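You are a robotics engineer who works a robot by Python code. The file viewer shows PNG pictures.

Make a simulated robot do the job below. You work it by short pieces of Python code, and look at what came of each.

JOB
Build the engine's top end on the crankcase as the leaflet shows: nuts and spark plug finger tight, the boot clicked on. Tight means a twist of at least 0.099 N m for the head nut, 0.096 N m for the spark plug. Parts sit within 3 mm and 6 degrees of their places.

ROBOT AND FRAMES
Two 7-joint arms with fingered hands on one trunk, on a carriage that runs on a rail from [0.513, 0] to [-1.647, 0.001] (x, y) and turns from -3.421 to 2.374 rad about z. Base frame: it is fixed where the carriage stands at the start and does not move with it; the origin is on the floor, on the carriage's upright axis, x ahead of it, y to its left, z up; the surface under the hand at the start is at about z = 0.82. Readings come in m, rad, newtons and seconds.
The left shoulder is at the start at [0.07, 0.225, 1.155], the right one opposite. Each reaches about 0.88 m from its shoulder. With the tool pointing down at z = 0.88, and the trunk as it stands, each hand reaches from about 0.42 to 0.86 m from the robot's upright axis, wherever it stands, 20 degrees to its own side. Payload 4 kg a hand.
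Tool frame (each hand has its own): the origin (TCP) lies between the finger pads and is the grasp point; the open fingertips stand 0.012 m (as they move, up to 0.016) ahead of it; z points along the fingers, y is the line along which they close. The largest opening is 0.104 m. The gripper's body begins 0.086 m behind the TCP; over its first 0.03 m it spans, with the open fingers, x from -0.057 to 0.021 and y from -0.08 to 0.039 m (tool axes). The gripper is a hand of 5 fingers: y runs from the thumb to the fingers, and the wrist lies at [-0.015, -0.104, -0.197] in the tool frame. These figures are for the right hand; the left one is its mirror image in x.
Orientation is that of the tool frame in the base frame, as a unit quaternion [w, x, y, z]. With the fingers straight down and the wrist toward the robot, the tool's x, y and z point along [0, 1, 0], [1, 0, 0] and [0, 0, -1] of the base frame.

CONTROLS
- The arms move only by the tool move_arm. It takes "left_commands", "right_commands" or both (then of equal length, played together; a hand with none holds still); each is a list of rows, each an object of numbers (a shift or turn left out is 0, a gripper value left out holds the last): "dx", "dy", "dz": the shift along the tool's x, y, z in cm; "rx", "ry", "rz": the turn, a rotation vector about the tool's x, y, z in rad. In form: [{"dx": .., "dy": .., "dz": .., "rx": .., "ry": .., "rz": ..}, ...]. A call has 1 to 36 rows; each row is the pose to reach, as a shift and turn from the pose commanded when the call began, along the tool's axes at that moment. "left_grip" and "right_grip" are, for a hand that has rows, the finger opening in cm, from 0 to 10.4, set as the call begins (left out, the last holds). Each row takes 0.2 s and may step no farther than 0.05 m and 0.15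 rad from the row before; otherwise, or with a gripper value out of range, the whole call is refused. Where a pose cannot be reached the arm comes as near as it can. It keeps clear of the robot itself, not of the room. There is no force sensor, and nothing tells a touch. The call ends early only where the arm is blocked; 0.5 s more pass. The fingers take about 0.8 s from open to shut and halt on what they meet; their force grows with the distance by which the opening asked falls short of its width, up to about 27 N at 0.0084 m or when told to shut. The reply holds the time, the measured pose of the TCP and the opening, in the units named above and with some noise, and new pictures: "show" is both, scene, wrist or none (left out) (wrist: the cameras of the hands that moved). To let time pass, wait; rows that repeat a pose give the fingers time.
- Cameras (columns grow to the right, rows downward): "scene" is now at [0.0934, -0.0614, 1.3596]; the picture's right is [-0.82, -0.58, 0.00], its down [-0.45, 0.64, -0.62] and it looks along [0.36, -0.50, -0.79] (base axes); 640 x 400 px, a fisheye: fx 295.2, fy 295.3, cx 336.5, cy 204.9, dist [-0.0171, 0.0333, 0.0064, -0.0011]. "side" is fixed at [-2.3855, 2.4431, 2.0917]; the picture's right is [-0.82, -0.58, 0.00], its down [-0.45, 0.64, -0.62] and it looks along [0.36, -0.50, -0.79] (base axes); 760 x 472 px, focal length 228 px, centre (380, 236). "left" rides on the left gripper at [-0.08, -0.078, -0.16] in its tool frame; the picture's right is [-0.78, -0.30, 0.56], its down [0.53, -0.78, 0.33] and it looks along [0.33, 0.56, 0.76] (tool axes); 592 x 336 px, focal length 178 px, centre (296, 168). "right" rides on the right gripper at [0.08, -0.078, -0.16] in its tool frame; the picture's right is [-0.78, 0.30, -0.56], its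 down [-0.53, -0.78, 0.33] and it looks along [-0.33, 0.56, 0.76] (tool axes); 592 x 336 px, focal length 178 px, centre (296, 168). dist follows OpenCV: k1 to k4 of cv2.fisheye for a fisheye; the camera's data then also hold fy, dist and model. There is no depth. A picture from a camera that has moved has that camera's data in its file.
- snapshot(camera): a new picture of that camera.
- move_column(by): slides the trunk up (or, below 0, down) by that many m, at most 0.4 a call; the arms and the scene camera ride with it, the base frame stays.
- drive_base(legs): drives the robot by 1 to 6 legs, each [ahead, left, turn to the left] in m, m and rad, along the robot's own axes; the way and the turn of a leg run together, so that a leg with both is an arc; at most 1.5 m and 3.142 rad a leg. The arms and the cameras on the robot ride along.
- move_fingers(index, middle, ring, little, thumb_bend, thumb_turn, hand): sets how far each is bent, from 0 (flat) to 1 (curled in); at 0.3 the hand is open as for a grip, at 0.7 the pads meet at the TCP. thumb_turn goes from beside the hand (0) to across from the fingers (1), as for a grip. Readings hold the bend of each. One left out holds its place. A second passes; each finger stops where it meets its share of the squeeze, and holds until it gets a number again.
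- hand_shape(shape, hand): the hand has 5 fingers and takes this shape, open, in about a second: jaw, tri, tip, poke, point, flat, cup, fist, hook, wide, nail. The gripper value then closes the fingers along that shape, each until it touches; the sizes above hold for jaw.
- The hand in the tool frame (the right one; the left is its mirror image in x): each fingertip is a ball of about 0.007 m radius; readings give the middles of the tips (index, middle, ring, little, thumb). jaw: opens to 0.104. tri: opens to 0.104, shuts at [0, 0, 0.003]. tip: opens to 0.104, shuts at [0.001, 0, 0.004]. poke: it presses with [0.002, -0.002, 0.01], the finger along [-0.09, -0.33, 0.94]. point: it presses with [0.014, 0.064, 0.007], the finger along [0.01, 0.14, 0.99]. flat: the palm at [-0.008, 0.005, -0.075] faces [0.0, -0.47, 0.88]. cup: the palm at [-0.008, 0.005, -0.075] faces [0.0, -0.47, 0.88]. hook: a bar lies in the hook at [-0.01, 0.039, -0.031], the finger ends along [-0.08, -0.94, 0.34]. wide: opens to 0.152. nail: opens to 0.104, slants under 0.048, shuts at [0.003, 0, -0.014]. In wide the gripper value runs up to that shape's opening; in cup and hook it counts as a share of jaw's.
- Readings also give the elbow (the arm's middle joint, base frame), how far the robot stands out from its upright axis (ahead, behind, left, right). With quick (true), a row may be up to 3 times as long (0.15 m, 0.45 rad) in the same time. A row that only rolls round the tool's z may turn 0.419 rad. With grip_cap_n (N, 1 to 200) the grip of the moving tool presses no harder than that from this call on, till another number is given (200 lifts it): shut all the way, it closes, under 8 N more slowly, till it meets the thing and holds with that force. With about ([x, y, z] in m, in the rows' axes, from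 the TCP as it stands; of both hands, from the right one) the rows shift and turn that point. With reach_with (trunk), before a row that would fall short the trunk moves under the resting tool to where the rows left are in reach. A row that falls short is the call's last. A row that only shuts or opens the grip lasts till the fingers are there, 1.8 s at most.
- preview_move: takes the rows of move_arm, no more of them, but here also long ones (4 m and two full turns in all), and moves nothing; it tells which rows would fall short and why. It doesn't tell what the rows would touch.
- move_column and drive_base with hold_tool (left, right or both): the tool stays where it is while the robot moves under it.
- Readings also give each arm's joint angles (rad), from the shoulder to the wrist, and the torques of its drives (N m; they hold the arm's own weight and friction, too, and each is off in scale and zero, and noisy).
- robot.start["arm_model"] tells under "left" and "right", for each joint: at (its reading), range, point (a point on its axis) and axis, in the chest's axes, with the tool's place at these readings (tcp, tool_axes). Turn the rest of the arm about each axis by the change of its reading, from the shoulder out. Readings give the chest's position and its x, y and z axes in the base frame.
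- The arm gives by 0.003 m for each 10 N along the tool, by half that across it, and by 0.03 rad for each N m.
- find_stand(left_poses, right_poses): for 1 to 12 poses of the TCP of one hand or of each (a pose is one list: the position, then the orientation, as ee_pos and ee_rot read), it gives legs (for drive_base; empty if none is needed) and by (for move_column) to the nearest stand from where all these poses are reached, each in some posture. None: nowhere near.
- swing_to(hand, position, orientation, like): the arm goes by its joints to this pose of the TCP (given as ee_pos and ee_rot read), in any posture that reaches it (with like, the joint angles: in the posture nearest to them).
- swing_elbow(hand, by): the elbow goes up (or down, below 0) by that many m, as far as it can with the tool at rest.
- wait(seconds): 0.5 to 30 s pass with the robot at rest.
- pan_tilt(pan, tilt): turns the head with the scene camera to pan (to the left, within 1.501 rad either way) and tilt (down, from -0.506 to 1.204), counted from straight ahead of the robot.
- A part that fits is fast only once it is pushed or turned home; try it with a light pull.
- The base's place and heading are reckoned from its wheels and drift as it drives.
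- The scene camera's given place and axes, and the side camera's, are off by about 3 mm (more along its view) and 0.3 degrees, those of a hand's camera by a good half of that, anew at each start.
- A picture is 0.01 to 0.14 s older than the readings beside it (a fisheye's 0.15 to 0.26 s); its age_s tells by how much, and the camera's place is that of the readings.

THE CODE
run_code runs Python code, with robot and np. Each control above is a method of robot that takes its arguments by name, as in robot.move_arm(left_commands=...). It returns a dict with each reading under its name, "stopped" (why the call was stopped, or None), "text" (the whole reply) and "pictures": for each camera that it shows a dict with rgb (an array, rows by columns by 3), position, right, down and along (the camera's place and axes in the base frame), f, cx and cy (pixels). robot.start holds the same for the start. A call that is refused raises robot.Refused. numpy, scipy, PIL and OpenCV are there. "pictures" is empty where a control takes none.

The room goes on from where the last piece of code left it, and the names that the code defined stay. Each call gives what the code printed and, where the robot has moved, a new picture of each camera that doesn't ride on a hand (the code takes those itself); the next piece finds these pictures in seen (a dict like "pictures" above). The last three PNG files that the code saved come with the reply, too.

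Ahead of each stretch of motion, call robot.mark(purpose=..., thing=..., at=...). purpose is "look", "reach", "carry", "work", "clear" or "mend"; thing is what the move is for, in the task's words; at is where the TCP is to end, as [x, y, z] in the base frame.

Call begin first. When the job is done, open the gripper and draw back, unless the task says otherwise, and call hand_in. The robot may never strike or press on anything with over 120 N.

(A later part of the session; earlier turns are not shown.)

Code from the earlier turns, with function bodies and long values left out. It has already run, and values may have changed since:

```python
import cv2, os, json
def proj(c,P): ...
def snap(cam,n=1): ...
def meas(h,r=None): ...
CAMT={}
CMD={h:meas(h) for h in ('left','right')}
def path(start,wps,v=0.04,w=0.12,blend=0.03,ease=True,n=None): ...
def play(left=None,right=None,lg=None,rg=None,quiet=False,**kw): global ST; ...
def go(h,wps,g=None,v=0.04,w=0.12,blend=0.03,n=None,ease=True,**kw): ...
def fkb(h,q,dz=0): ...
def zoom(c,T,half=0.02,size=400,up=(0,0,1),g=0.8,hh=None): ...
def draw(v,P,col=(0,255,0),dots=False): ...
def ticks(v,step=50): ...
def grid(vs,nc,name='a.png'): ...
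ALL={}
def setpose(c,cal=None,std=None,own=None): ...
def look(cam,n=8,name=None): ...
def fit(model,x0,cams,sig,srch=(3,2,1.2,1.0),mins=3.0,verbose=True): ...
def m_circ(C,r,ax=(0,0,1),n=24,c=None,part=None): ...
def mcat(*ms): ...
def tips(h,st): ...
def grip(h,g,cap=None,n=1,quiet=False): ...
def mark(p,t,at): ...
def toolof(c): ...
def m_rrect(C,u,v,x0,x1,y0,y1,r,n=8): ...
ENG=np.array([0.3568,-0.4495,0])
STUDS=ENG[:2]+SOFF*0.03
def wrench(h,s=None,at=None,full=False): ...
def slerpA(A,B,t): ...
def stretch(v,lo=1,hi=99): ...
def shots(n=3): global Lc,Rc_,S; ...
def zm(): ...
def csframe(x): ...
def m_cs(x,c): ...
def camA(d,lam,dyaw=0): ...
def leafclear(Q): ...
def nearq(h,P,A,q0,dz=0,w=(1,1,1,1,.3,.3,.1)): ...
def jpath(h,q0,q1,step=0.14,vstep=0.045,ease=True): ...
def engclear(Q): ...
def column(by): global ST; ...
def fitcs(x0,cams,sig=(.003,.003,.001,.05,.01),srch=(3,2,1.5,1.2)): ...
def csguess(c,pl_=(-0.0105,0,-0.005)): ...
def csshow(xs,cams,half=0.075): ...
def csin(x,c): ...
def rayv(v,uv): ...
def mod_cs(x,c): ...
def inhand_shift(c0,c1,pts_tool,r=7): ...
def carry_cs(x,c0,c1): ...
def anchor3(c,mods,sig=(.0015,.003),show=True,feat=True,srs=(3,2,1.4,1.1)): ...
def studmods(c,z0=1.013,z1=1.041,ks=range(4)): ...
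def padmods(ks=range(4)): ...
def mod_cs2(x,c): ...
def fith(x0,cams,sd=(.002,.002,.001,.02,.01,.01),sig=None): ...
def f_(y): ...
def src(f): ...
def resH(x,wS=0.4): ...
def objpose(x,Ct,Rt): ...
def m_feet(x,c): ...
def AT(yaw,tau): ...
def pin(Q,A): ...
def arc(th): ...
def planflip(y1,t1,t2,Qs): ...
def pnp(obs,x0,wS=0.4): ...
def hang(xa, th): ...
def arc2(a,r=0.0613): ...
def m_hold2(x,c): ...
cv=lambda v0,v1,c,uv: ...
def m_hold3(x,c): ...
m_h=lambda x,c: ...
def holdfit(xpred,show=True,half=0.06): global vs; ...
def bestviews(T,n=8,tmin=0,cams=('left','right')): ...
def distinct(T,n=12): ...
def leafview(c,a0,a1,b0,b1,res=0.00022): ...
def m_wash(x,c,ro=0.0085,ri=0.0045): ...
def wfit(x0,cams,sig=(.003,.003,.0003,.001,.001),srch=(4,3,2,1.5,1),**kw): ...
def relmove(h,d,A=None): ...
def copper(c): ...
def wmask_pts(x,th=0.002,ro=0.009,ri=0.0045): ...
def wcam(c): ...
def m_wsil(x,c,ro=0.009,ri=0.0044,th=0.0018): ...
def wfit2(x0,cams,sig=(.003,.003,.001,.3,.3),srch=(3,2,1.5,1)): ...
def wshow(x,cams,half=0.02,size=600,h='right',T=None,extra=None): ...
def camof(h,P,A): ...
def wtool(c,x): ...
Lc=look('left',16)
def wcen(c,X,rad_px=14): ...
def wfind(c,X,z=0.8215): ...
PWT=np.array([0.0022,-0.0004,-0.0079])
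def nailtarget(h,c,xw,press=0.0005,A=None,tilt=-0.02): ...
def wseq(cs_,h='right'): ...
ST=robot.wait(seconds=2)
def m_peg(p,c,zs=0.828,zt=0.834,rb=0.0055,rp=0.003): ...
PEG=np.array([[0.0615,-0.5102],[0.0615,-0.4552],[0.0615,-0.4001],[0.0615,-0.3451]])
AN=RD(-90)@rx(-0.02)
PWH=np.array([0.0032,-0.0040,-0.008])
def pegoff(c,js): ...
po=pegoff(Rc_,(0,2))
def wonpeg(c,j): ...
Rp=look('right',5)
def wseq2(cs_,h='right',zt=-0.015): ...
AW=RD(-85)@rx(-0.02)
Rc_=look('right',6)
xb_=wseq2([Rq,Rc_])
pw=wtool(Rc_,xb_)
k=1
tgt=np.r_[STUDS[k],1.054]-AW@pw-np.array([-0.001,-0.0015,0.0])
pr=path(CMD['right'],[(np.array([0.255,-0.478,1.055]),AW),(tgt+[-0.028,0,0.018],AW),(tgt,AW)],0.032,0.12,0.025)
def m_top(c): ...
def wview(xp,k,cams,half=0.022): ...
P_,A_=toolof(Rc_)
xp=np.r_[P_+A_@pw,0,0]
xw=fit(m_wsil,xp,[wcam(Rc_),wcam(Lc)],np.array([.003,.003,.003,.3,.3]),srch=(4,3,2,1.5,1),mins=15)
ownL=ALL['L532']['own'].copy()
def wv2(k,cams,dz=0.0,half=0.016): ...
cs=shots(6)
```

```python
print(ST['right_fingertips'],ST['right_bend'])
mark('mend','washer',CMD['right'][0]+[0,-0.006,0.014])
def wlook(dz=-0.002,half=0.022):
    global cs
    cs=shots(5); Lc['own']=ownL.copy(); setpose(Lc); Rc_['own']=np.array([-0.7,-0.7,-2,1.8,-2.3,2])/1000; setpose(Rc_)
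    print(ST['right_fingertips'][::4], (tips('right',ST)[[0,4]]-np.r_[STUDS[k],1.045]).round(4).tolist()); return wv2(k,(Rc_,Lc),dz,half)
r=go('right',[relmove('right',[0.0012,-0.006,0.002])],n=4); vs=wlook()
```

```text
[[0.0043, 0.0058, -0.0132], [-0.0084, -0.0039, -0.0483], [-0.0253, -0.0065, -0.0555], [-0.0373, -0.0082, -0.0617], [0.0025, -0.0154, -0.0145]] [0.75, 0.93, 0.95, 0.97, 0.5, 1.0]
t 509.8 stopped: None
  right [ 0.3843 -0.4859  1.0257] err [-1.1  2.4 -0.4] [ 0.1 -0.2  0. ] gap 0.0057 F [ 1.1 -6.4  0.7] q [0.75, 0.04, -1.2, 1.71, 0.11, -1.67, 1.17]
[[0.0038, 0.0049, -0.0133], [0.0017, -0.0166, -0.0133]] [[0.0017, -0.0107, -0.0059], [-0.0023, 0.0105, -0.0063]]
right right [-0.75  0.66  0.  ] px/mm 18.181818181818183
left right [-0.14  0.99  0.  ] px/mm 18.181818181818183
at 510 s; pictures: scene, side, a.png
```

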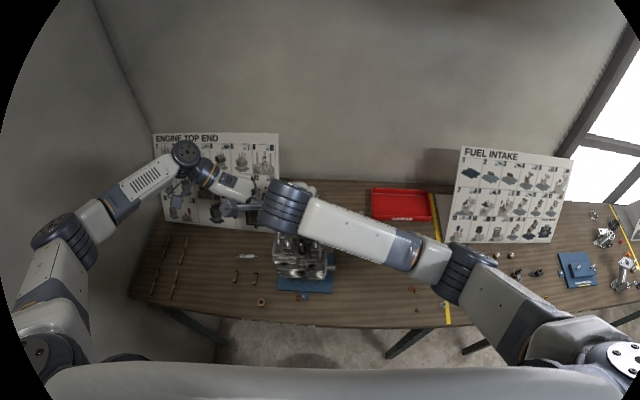

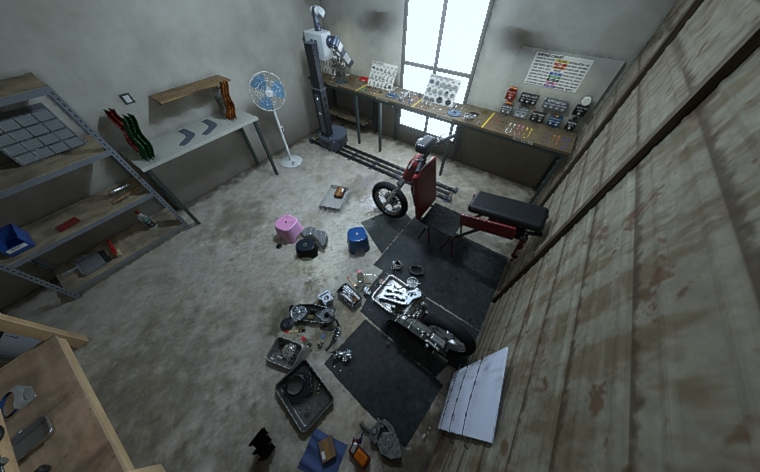

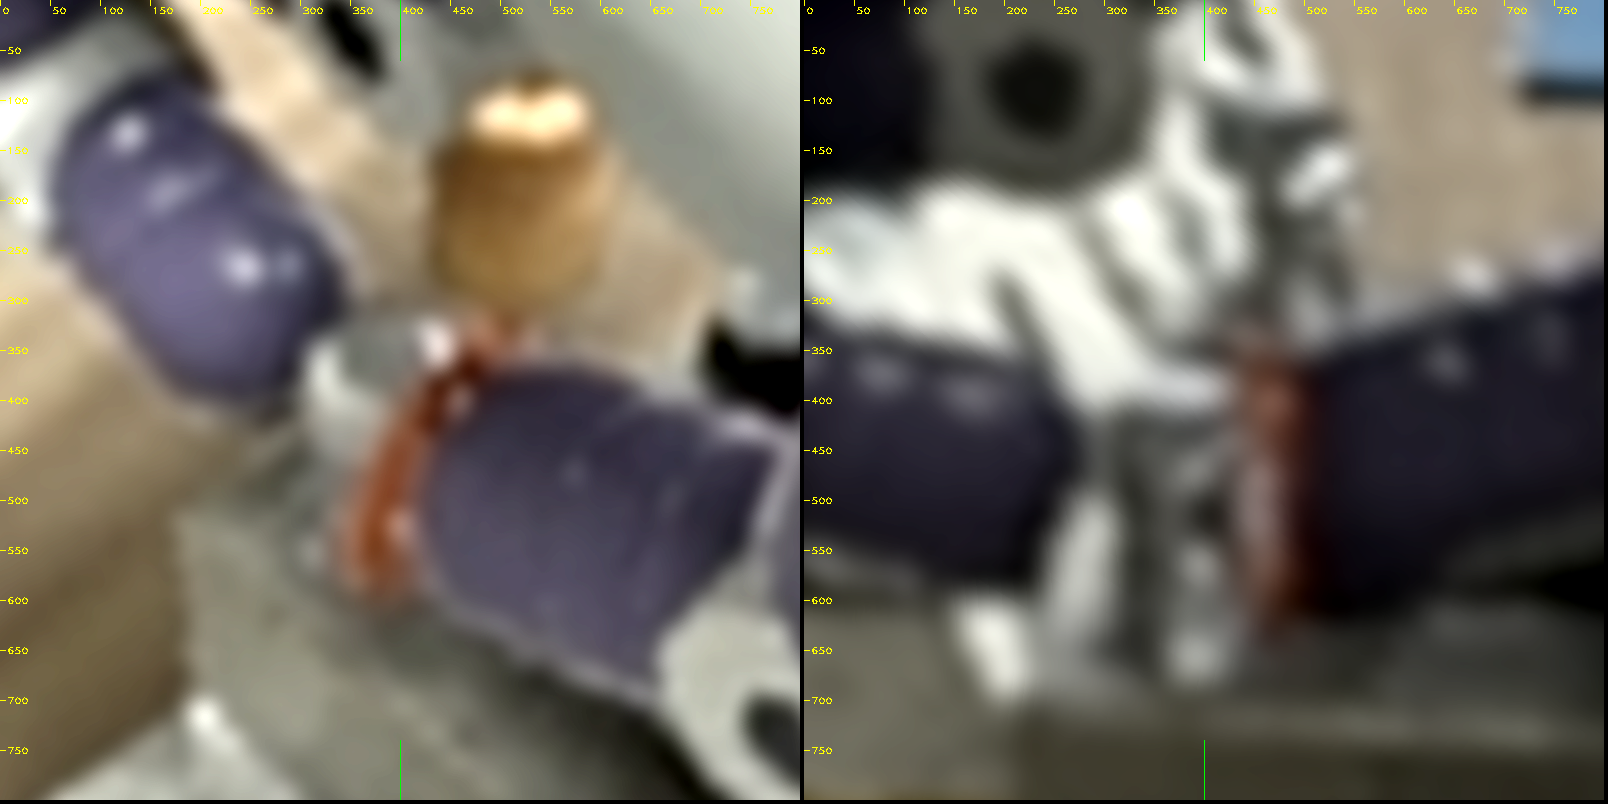

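```python
r=go('right',[relmove('right',[0.0012,0.0016,0.003])],n=3,g=1.75,grip_cap_n=4); vs=wlook()
```

```text
t 510.8 stopped: None
  right [ 0.3851 -0.4876  1.0296] err [-1.5 -0.9  0.5] [ 0.1 -0.2  0. ] gap 0.0176 F [ 0.6 -2.6  0.5] q [0.75, 0.04, -1.2, 1.72, 0.11, -1.68, 1.17]
[[0.0032, 0.016, -0.0141], [0.0017, -0.0166, -0.0133]] [[0.0028, -0.0235, -0.001], [-0.0015, 0.0088, -0.0024]]
right right [-0.75  0.66  0.  ] px/mm 18.181818181818183
left right [-0.13  0.99  0.  ] px/mm 18.181818181818183
at 511 s; pictures: scene, side, a.png
```

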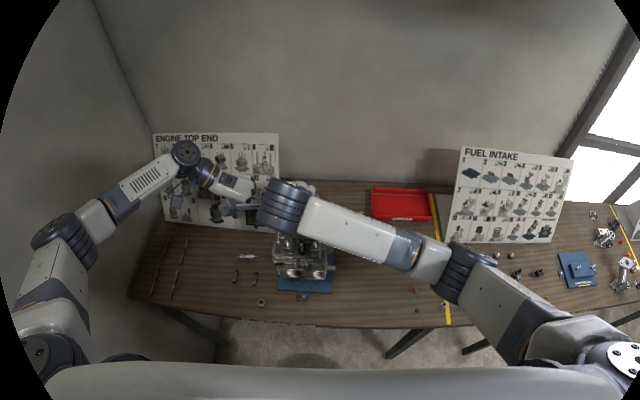

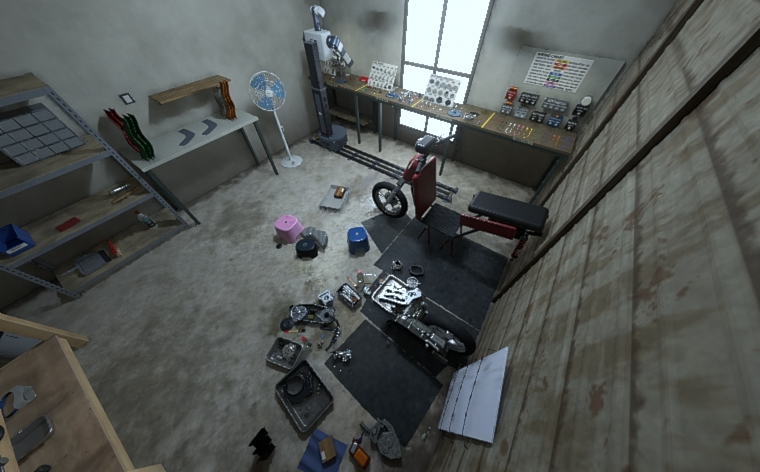

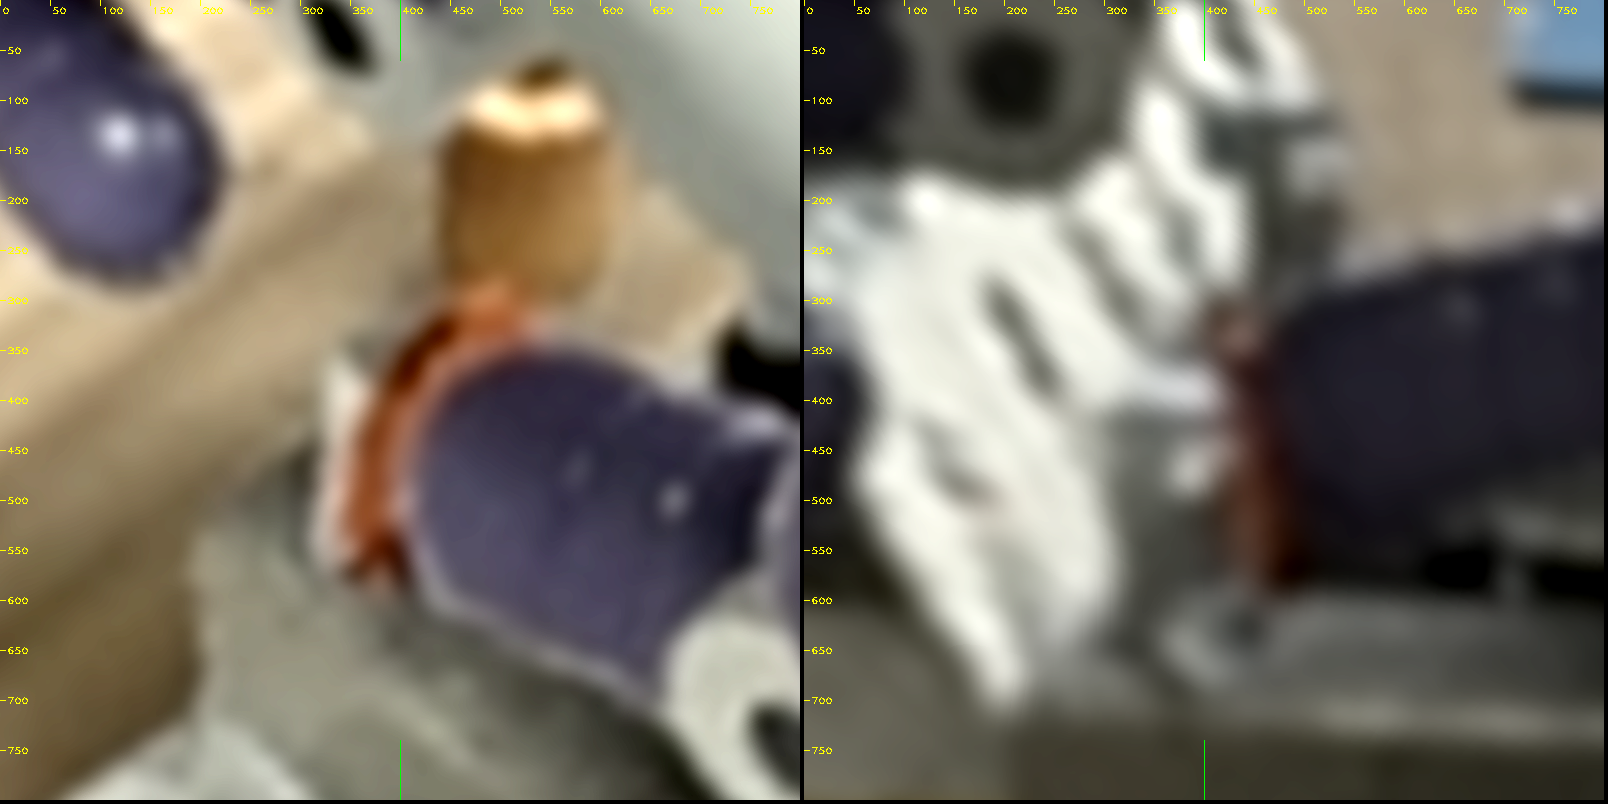

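```python
r=play(right=[relmove('right',d) for d in ([0,-0.0002,0.002],[0,-0.0004,0.004],[0.0002,-0.0009,0.0058],[0.0002,-0.0016,0.0072])]); vs=wlook(0.001)
```

```text
t 512.7 stopped: None
  right [ 0.3876 -0.4885  1.0366] err [ 0.8 -0.2  0.3] [ 0.1 -0.2 -0.1] gap 0.0179 F [ 0.2 -0.4 -0.6] q [0.76, 0.04, -1.18, 1.72, 0.12, -1.7, 1.16]
[[0.0032, 0.016, -0.0141], [0.0035, -0.0155, -0.0163]] [[0.0053, -0.0244, 0.006], [0.0029, 0.007, 0.0076]]
right right [-0.74  0.67  0.  ] px/mm 18.181818181818183
left right [-0.13  0.99  0.  ] px/mm 18.181818181818183
at 513 s; pictures: scene, side, a.png
```

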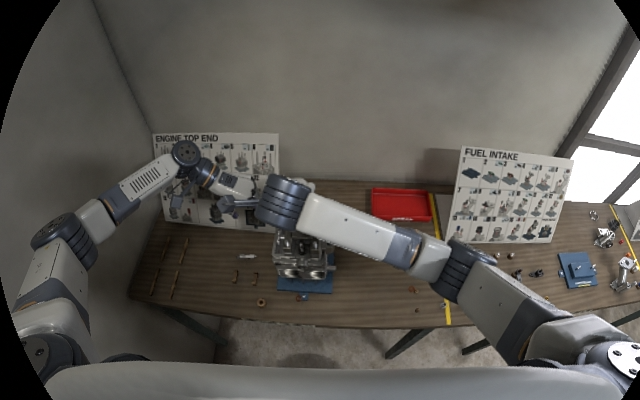

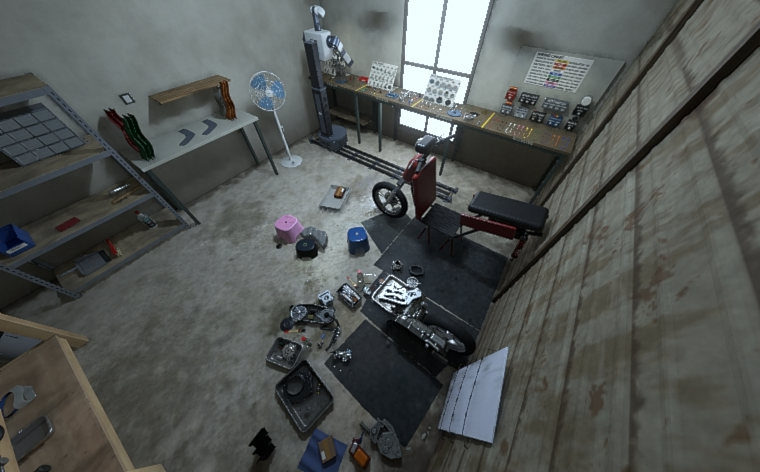

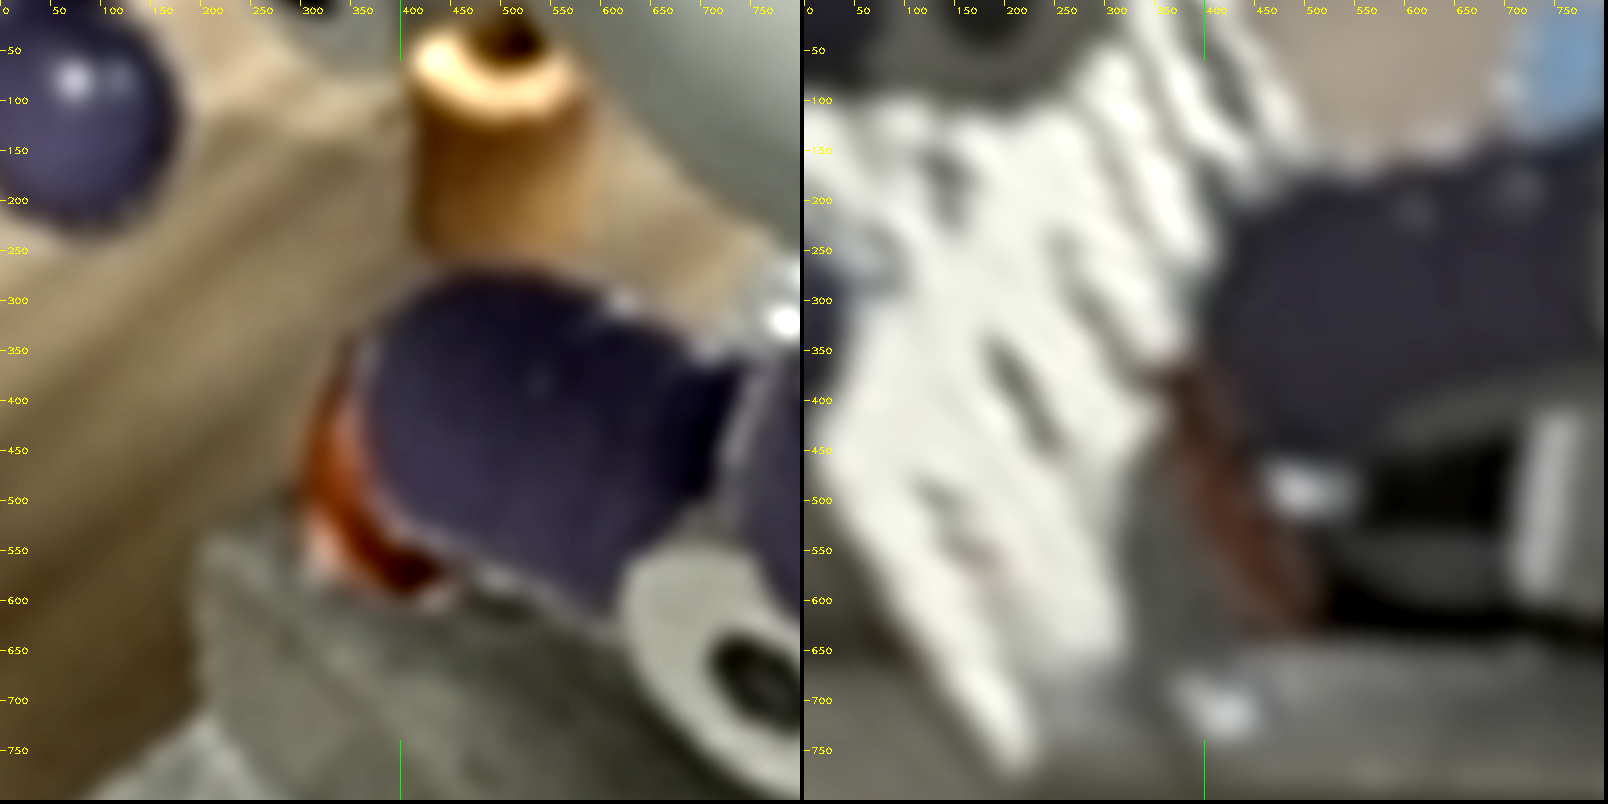

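```python
r=play(right=[relmove('right',d) for d in ([0,-0.0012,0.0005],[0,-0.0026,0.0009],[0,-0.004,0.001])]); vs=wlook(0.0)
```

```text
t 513.8 stopped: None
  right [ 0.3859 -0.4922  1.0395] err [-0.9  0.1  2.2] [ 0.1 -0.2  0. ] gap 0.0179 F [-0.2 -0.6 -0.2] q [0.77, 0.04, -1.18, 1.72, 0.13, -1.69, 1.16]
[[0.0032, 0.016, -0.0141], [0.0033, -0.017, -0.0156]] [[0.0036, -0.0281, 0.0089], [0.0008, 0.0048, 0.0098]]
right right [-0.72  0.69  0.  ] px/mm 18.181818181818183
left right [-0.13  0.99  0.  ] px/mm 18.181818181818183
at 514 s; pictures: scene, side, a.png
```

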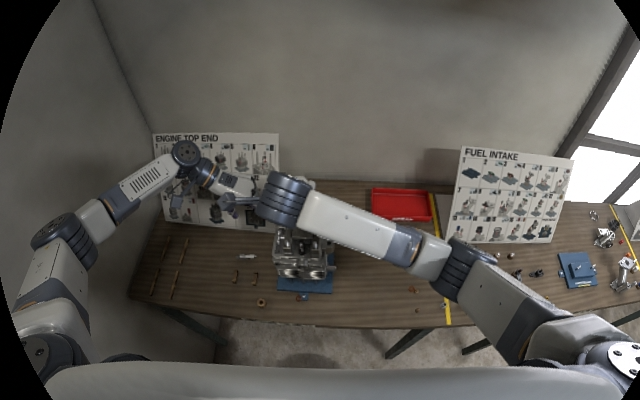

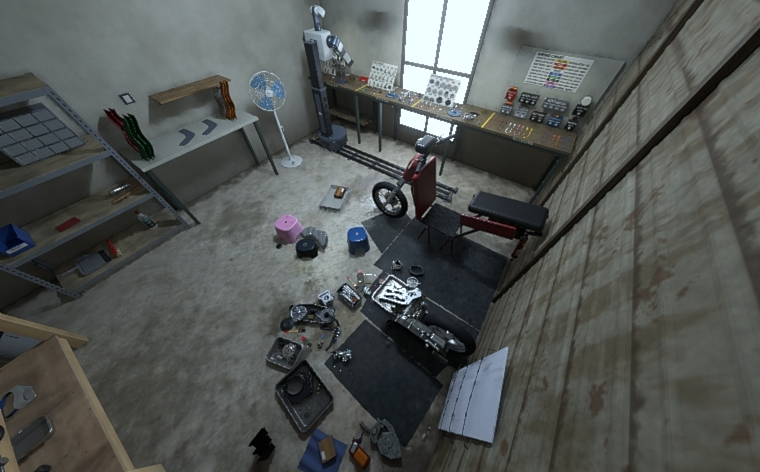

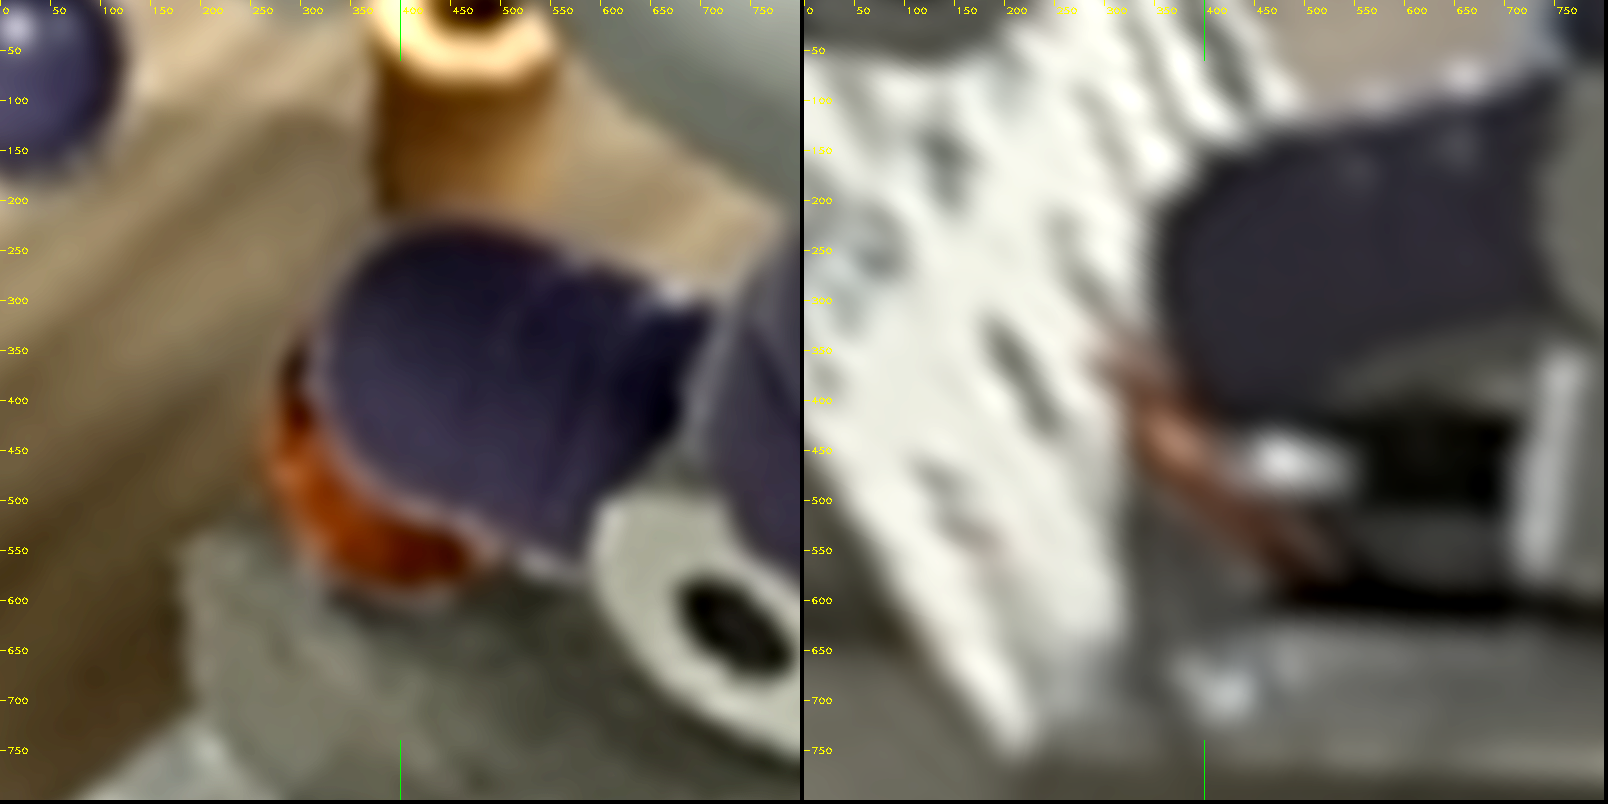

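```python
r=play(right=[relmove('right',d) for d in ([0,-0.0013,0.0],[0,-0.0027,-0.0002],[0,-0.004,-0.0003])]); vs=wlook(-0.002)
```

```text
t 514.9 stopped: None
  right [ 0.386  -0.4966  1.0394] err [-0.8 -0.3  2.4] [ 0.1 -0.1  0. ] gap 0.0179 F [ 0.  -0.1  0.2] q [0.77, 0.04, -1.17, 1.7, 0.13, -1.68, 1.15]
[[0.0032, 0.016, -0.0141], [0.0033, -0.017, -0.0156]] [[0.0038, -0.0325, 0.0088], [0.0009, 0.0004, 0.0097]]
right right [-0.69  0.72  0.  ] px/mm 18.181818181818183
left right [-0.13  0.99  0.  ] px/mm 18.181818181818183
at 515 s; pictures: scene, side, a.png
```

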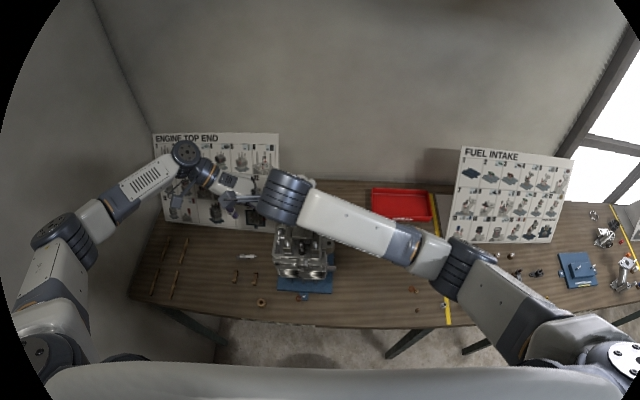

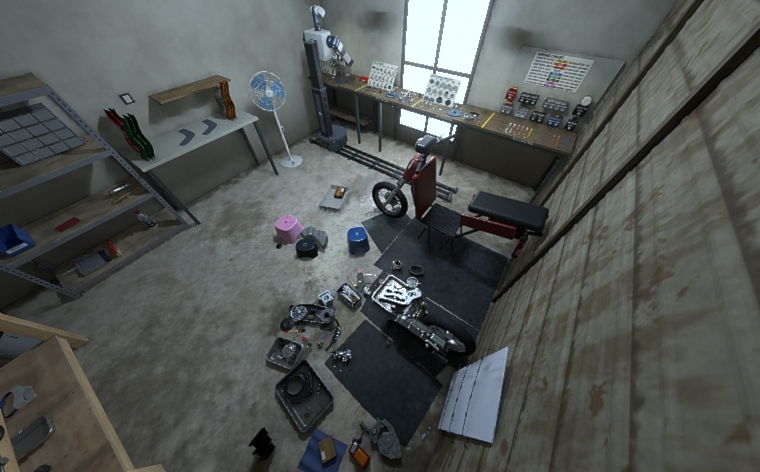

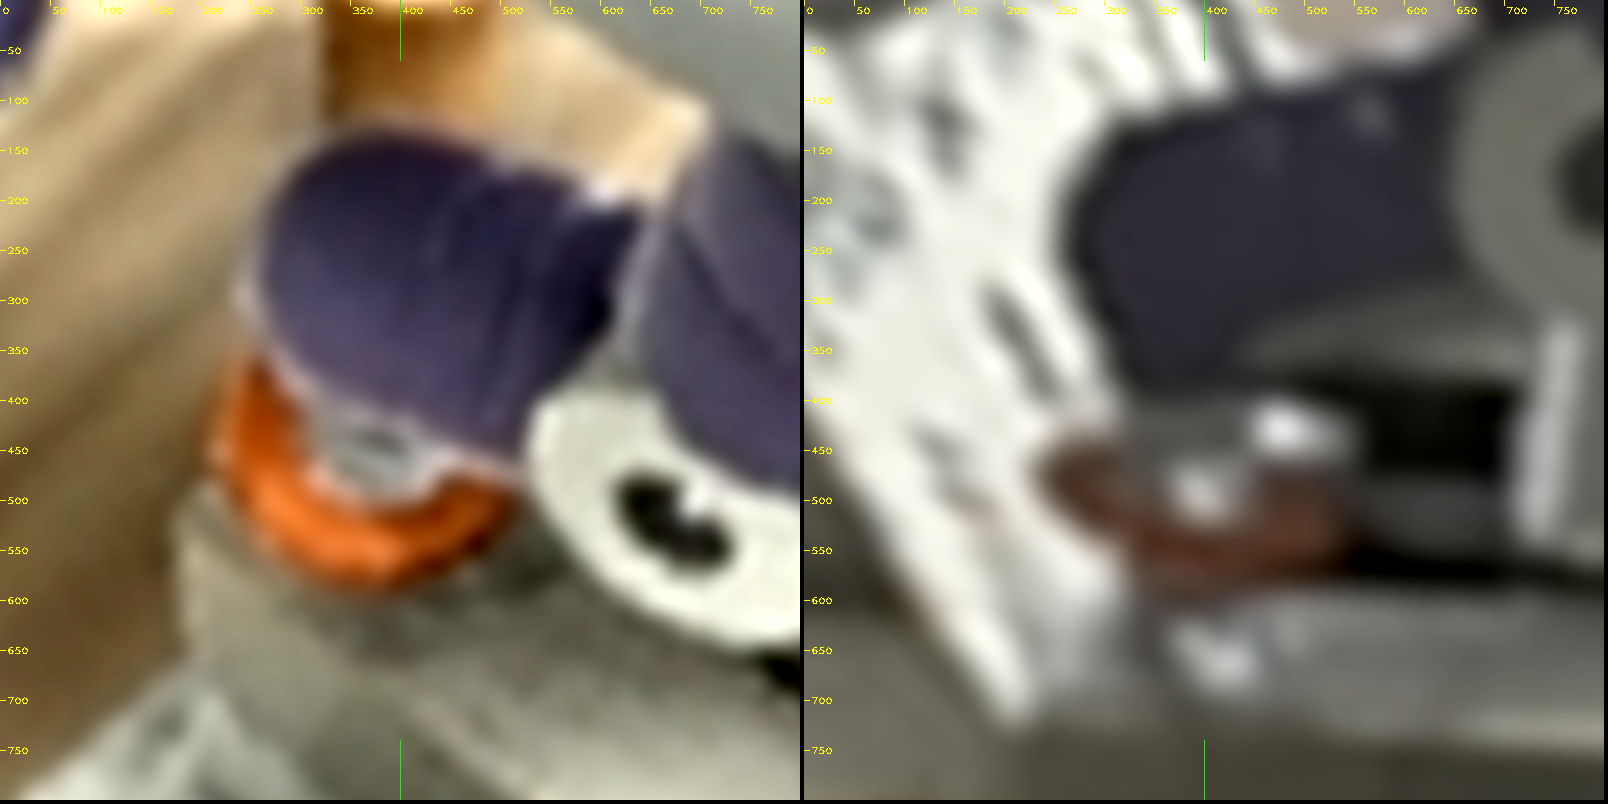

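```python
seq=[k_ for k_ in ALL if k_[0]=='R' and k_[1:].isdigit() and int(k_[1:])>=533]
def bgshift(c0,c1,pts,r=9):
    """shift of the camera between two pictures, from fixed patches at known places"""
    obs=[]
    for X in pts:
        u0=proj(c0,X); u1=proj(c1,X)
        if not(12<u0[0]<580 and 12<u0[1]<324): continue
        g=[cv2.resize(cv2.getRectSubPix(np.asarray(c['rgb'],np.float32).mean(2),(s,s),(float(u[0]),float(u[1]))),None,fx=8,fy=8,interpolation=cv2.INTER_CUBIC) for c,s,u in ((c0,2*r+1,u0),(c1,2*r+9,u1))]
        sc=cv2.matchTemplate(g[1],g[0],cv2.TM_CCOEFF_NORMED); i,j=np.unravel_index(sc.argmax(),sc.shape)
        if sc.max()>0.9: obs.append((X,u1+np.array([j-32,i-32])/8))
    return obs
for k_ in seq:
    c=ALL[k_]; anchor3(c,m_top(c),show=False); p,R=CAMT['right']; Rm=np.c_[c['right'],c['down'],c['along']]; A=Rm@R.T; P=c['position']-A@p
    print(k_,round(c['st']['t'],1),'vision',(P*1000).round(1),'ee',np.round(np.array(c['st']['right_ee_pos'])*1000,1),'raw',(toolof(c)[0]*1000).round(1),'fk',(fkb('right',np.array(c['st']['right_joint angles']))[0]*1000).round(1))
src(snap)
```

```text
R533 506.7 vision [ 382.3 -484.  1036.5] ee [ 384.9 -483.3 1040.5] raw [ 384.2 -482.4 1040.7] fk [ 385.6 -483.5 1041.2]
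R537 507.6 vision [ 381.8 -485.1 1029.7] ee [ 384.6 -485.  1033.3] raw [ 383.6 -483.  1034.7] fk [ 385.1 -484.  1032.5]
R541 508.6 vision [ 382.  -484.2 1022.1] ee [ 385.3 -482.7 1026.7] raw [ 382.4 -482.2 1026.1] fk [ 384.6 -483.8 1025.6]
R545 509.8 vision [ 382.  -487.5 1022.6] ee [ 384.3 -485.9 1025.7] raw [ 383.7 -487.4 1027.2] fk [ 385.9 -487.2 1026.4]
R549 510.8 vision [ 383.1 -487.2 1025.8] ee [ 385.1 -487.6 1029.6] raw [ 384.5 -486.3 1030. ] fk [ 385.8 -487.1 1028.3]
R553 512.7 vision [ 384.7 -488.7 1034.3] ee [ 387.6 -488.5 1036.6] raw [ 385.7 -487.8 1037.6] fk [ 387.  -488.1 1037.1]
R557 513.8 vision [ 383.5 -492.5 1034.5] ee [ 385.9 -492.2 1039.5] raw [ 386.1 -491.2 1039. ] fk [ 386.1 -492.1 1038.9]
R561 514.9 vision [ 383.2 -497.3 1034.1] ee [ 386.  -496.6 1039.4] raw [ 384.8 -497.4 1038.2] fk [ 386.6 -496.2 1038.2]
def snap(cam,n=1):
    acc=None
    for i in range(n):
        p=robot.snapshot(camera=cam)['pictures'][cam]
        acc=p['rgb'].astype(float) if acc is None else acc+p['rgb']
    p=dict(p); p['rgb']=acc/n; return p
at 515 s; pictures: none, as the robot has not moved
```

```python
W3=np.array([0.0398,-0.4612,0.8215])
mark('reach','washer',W3)
P0,Ac=CMD['right']
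def fromengine(W,A,err=(0,0,0)):
    P0,Ac=CMD['right']; G=W-A@PWT+[0,0,0.0085]-np.array(err)
    return path(CMD['right'],[(P0+[-0.004,0.003,0.022],Ac),(np.array([0.235,-0.47,1.055]),slerpA(Ac,A,0.3)),(G+[0.03,0,0.085],A),(G+[0,0,0.012],A),(G,A)],0.04,0.12,0.02)
pr=fromengine(W3,AN,(-0.0005,0,0.001)); print(len(pr))
r=play(right=pr,rg=2.6); Rc_=look('right',6); Lc=look('left',6)
xw=wfind(Rc_,W3); print(xw,wtool(Rc_,xw)); F0r=wrench('right')
Lc['own']=ownL.copy(); setpose(Lc)
v=wshow(xw,[Rc_],0.035)[0]; v2=zoom(Lc,np.r_[ENG[:2],1.035],0.055,600); grid([v,v2],2,'a.png')
```

```text
14
t 518.9 stopped: None
  right [ 0.0372 -0.4654  0.8222] err [-0.9 -3.6  1.1] [ 0.1 -0.1  0.1] gap 0.0264 F [-0.5  1.3  2. ] q [0.28, 0.86, -1.05, 1.75, 0.02, -0.85, 1.25]
  fit [('R562', 41, 0.24)]
[ 0.0389 -0.4605  0.8215  0.0001 -0.    ] [ 0.0025 -0.0032  0.0009]
at 519 s; pictures: scene, side, a.png
```

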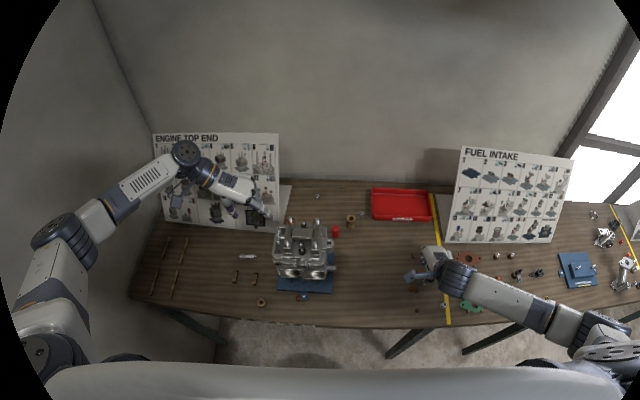

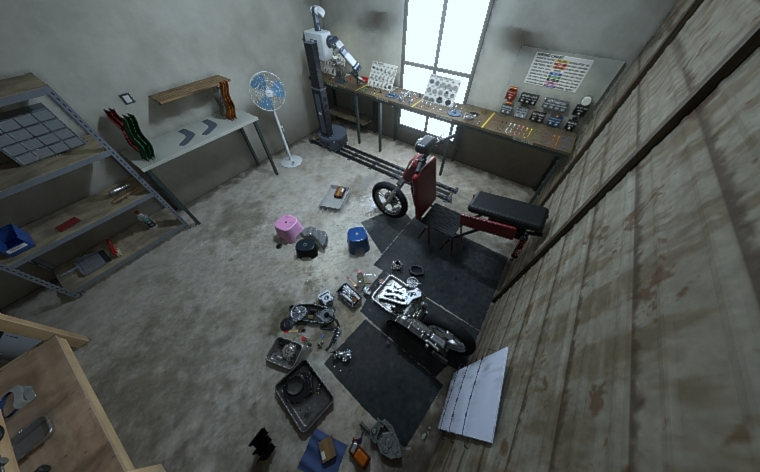

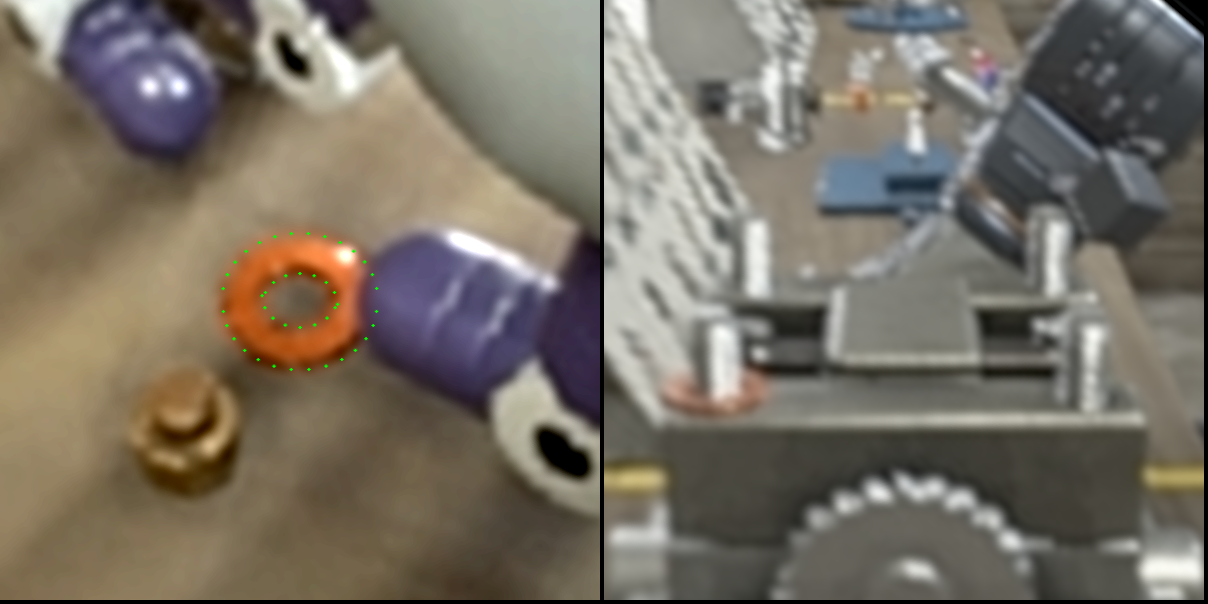

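```python
def wpick(j,others):
    global Rp,Rc_,xb_,po
    tg=nailtarget('right',Rc_,xw,press=0.0026,tilt=0)
    r=go('right',[tg],n=2); print(wrench('right')-F0r)
    r=grip('right',0,cap=4); Rp=look('right',4)
    P0,Ac=CMD['right']; Pm=toolof(Rp)[0]
    x_=wseq([Rp]); dxy=PEG[j]-x_[:2]-(Ac@(PWH+[0,-0.0008,0]-wtool(Rp,x_)))[:2]
    tgt=P0+np.r_[dxy,0.0195]
    mark('carry','washer',tgt)
    r=play(right=[(P0+[0,0,0.009],Ac),(np.r_[P0[:2]+0.25*dxy,tgt[2]],Ac),(tgt,Ac)],grip_cap_n=1)
    Rc_=look('right',6); xb_=wseq([Rp,Rc_]); po=pegoff(Rc_,others); print('washer-peg',((xb_[:2]-PEG[j]-po)*1000).round(1),xb_[2])
j=1; wpick(j,(0,2))
```

```text
t 519.5 stopped: None
  right [ 0.0373 -0.4615  0.8129] err [-1.1 -2.4  3.3] [0.1 0.  0.1] gap 0.027 F [ 1.   0.8 -2.8] q [0.26, 0.84, -1.05, 1.72, -0.0, -0.83, 1.26]
[ 1.5024 -0.496  -4.7826]
t 520.3 stopped: None
  right [ 0.0393 -0.4602  0.8136] err [ 0.9 -1.1  4. ] [ 0.1 -0.1  0.1] gap 0.0155 F [-0.5  1.4 -2.3] q [0.26, 0.84, -1.05, 1.72, -0.0, -0.83, 1.26]
   tips [[0.003, 0.0133, -0.0152], [-0.0091, -0.0039, -0.0478], [-0.025, -0.0066, -0.0553], [-0.0368, -0.0083, -0.062], [0.0021, -0.0162, -0.015]]
R564 520.3 [ 0.3  0.  -7.9] [ 0.03 -0.07] tips y 0.0133 -0.0162 gap 0.0155
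t 521.4 stopped: None
  right [ 0.0584 -0.4603  0.8322] err [-0.1 -1.2  3.1] [ 0.2 -0.1  0.2] gap 0.0122 F [-0.3  0.4  0.6] q [0.27, 0.82, -1.04, 1.79, 0.01, -0.92, 1.24]
R564 520.3 [ 0.3  0.  -7.9] [ 0.03 -0.07] tips y 0.0133 -0.0162 gap 0.0155
R565 521.4 [ 1.7 -5.7 -8. ] [-0.01 -0.16] tips y 0.0081 -0.02 gap 0.0122
  peg offsets [[-0.4, -0.2], [-0.2, 0.4]]
washer-peg [-1.7 -0.1] 0.8399665370019131
at 521 s; pictures: scene, side, a.png
```

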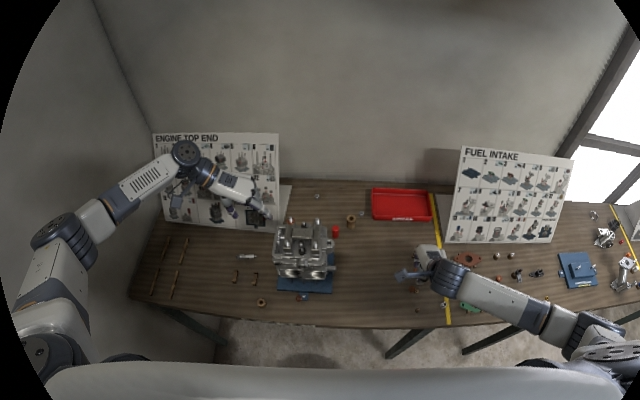

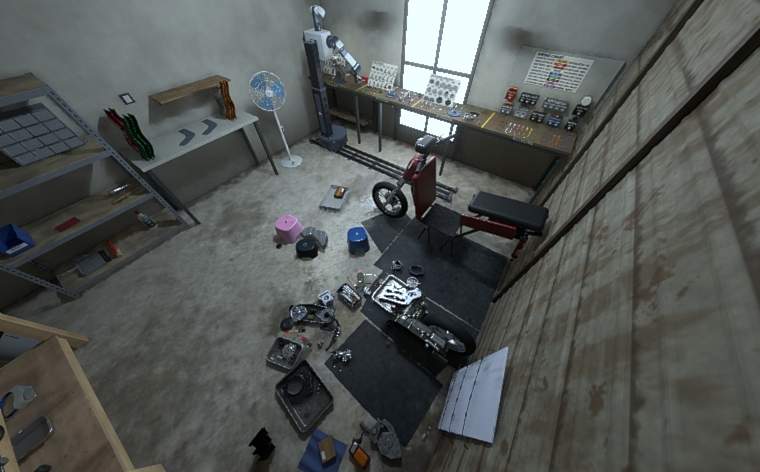

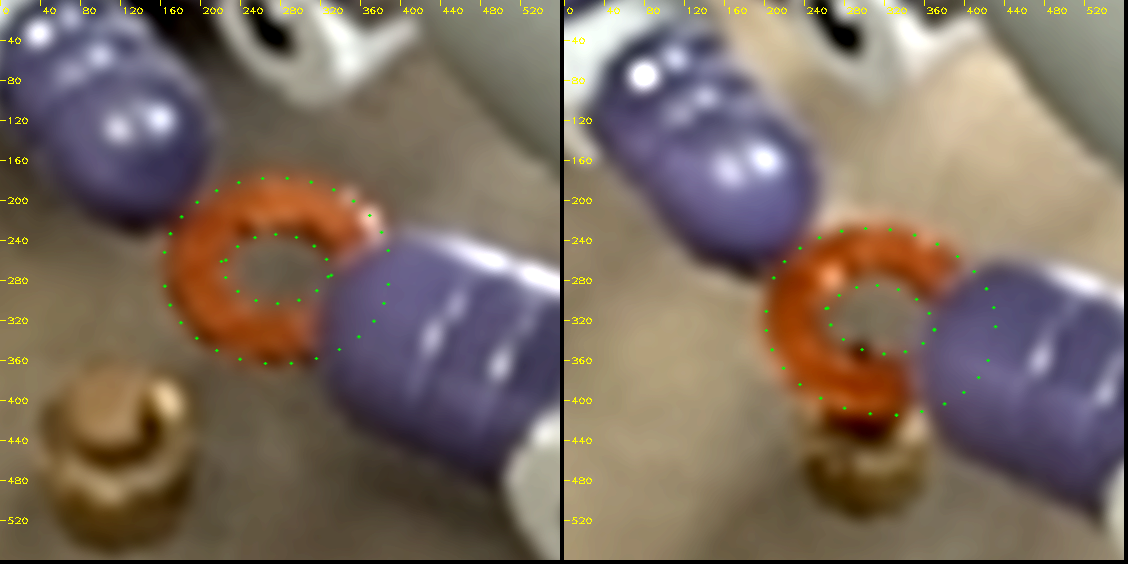

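```python
def wlower(j,others):
    global Rc_,xb_,po
    d=-(xb_[:2]-PEG[j]-po); r=go('right',[relmove('right',np.r_[d,0.8297-xb_[2]])],n=2); Rq=Rc_; Rc_=look('right',6); xb_=wseq([Rq,Rc_])
    po=pegoff(Rc_,others); print('washer-peg',((xb_[:2]-PEG[j]-po)*1000).round(1),xb_[2])
wlower(j,(0,2))
```

```text
t 522.2 stopped: None
  right [ 0.0605 -0.4609  0.8215] err [ 0.3 -1.9  2.6] [ 0.2 -0.1  0.3] gap 0.0122 F [ 0.1 -0.3 -1. ] q [0.26, 0.8, -1.04, 1.76, -0.01, -0.9, 1.25]
R565 521.4 [ 1.7 -5.7 -8. ] [-0.01 -0.16] tips y 0.0081 -0.02 gap 0.0122
R566 522.2 [ 2.4 -5.7 -8. ] [-0.21 -0.13] tips y 0.0081 -0.02 gap 0.0122
  peg offsets [[0.3, -0.5], [0.3, 0.0]]
washer-peg [0.1 1.2] 0.8300624587183998
at 522 s; pictures: scene, side, a.png
```

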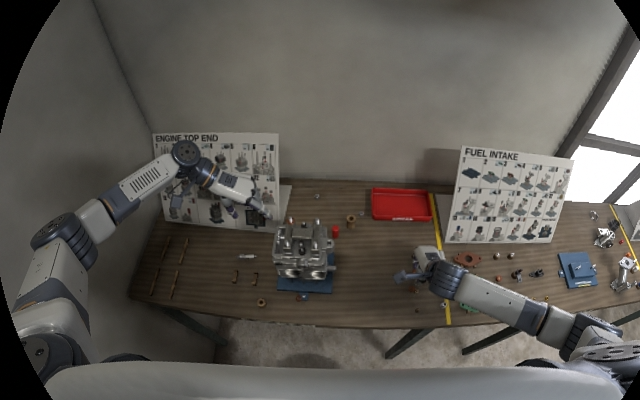

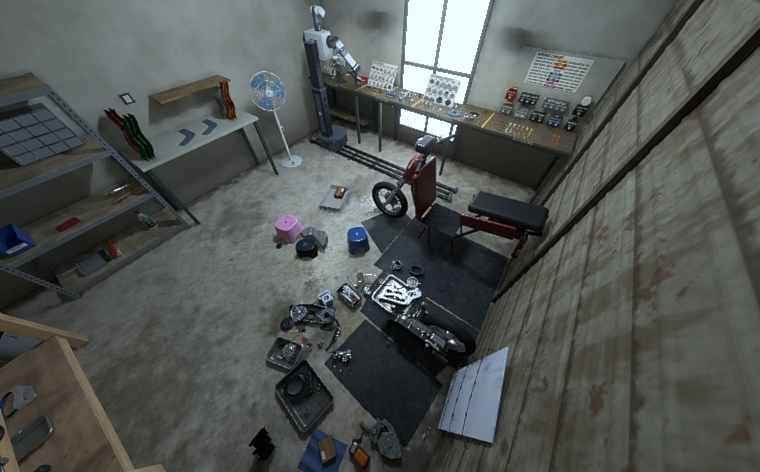

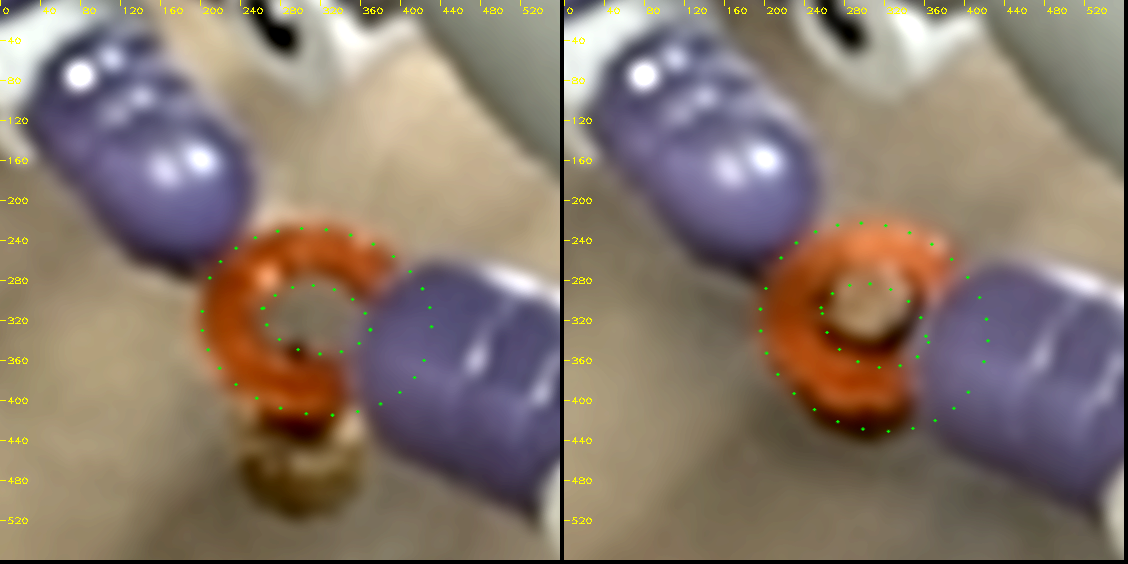

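```python
def wregrip(j,zt=-0.0122):
    global Rp,Rc_,xb_
    P0,Ac=CMD['right']; Pm=0.5*(toolof(Rc_)[0]+meas('right')[0])
    dxy=PEG[j]+po-(Pm+Ac@np.array([0.0027,-0.003,zt]))[:2]; dxy=PEG[j]+po-(toolof(Rc_)[0]+Ac@np.array([0.0027,-0.003,zt]))[:2]
    r=play(right=[(P0,Ac),(P0+np.r_[dxy,0.8295+zt-Pm[2]],Ac)],rg=2.4); Rq=look('right',5)
    x_=wonpeg(Rq,j); print('on peg',(wtool(Rq,x_)*1000).round(1)); return Rq
Rq=wregrip(j)
def wlift():
    global Rp,Rc_,xb_
    r=grip('right',0,cap=1.5); Rp=look('right',5)
    r=play(right=[relmove('right',[0,0,z]) for z in (0.005,0.013,0.022)]); Rc_=look('right',6); xb_=wseq2([Rq,Rp,Rc_],zt=-0.0125)
wshow(wonpeg(Rq,j),[Rq],0.025)
```

```text
t 523.7 stopped: None
  right [ 0.0593 -0.4585  0.817 ] err [-0.5 -1.   2.7] [ 0.1 -0.1  0.2] gap 0.0239 F [ 0.2 -0.2 -0.4] q [0.26, 0.8, -1.04, 1.75, -0.02, -0.89, 1.25]
on peg [  2.3  -2.4 -12.5]
at 524 s; pictures: scene, side, a.png
```

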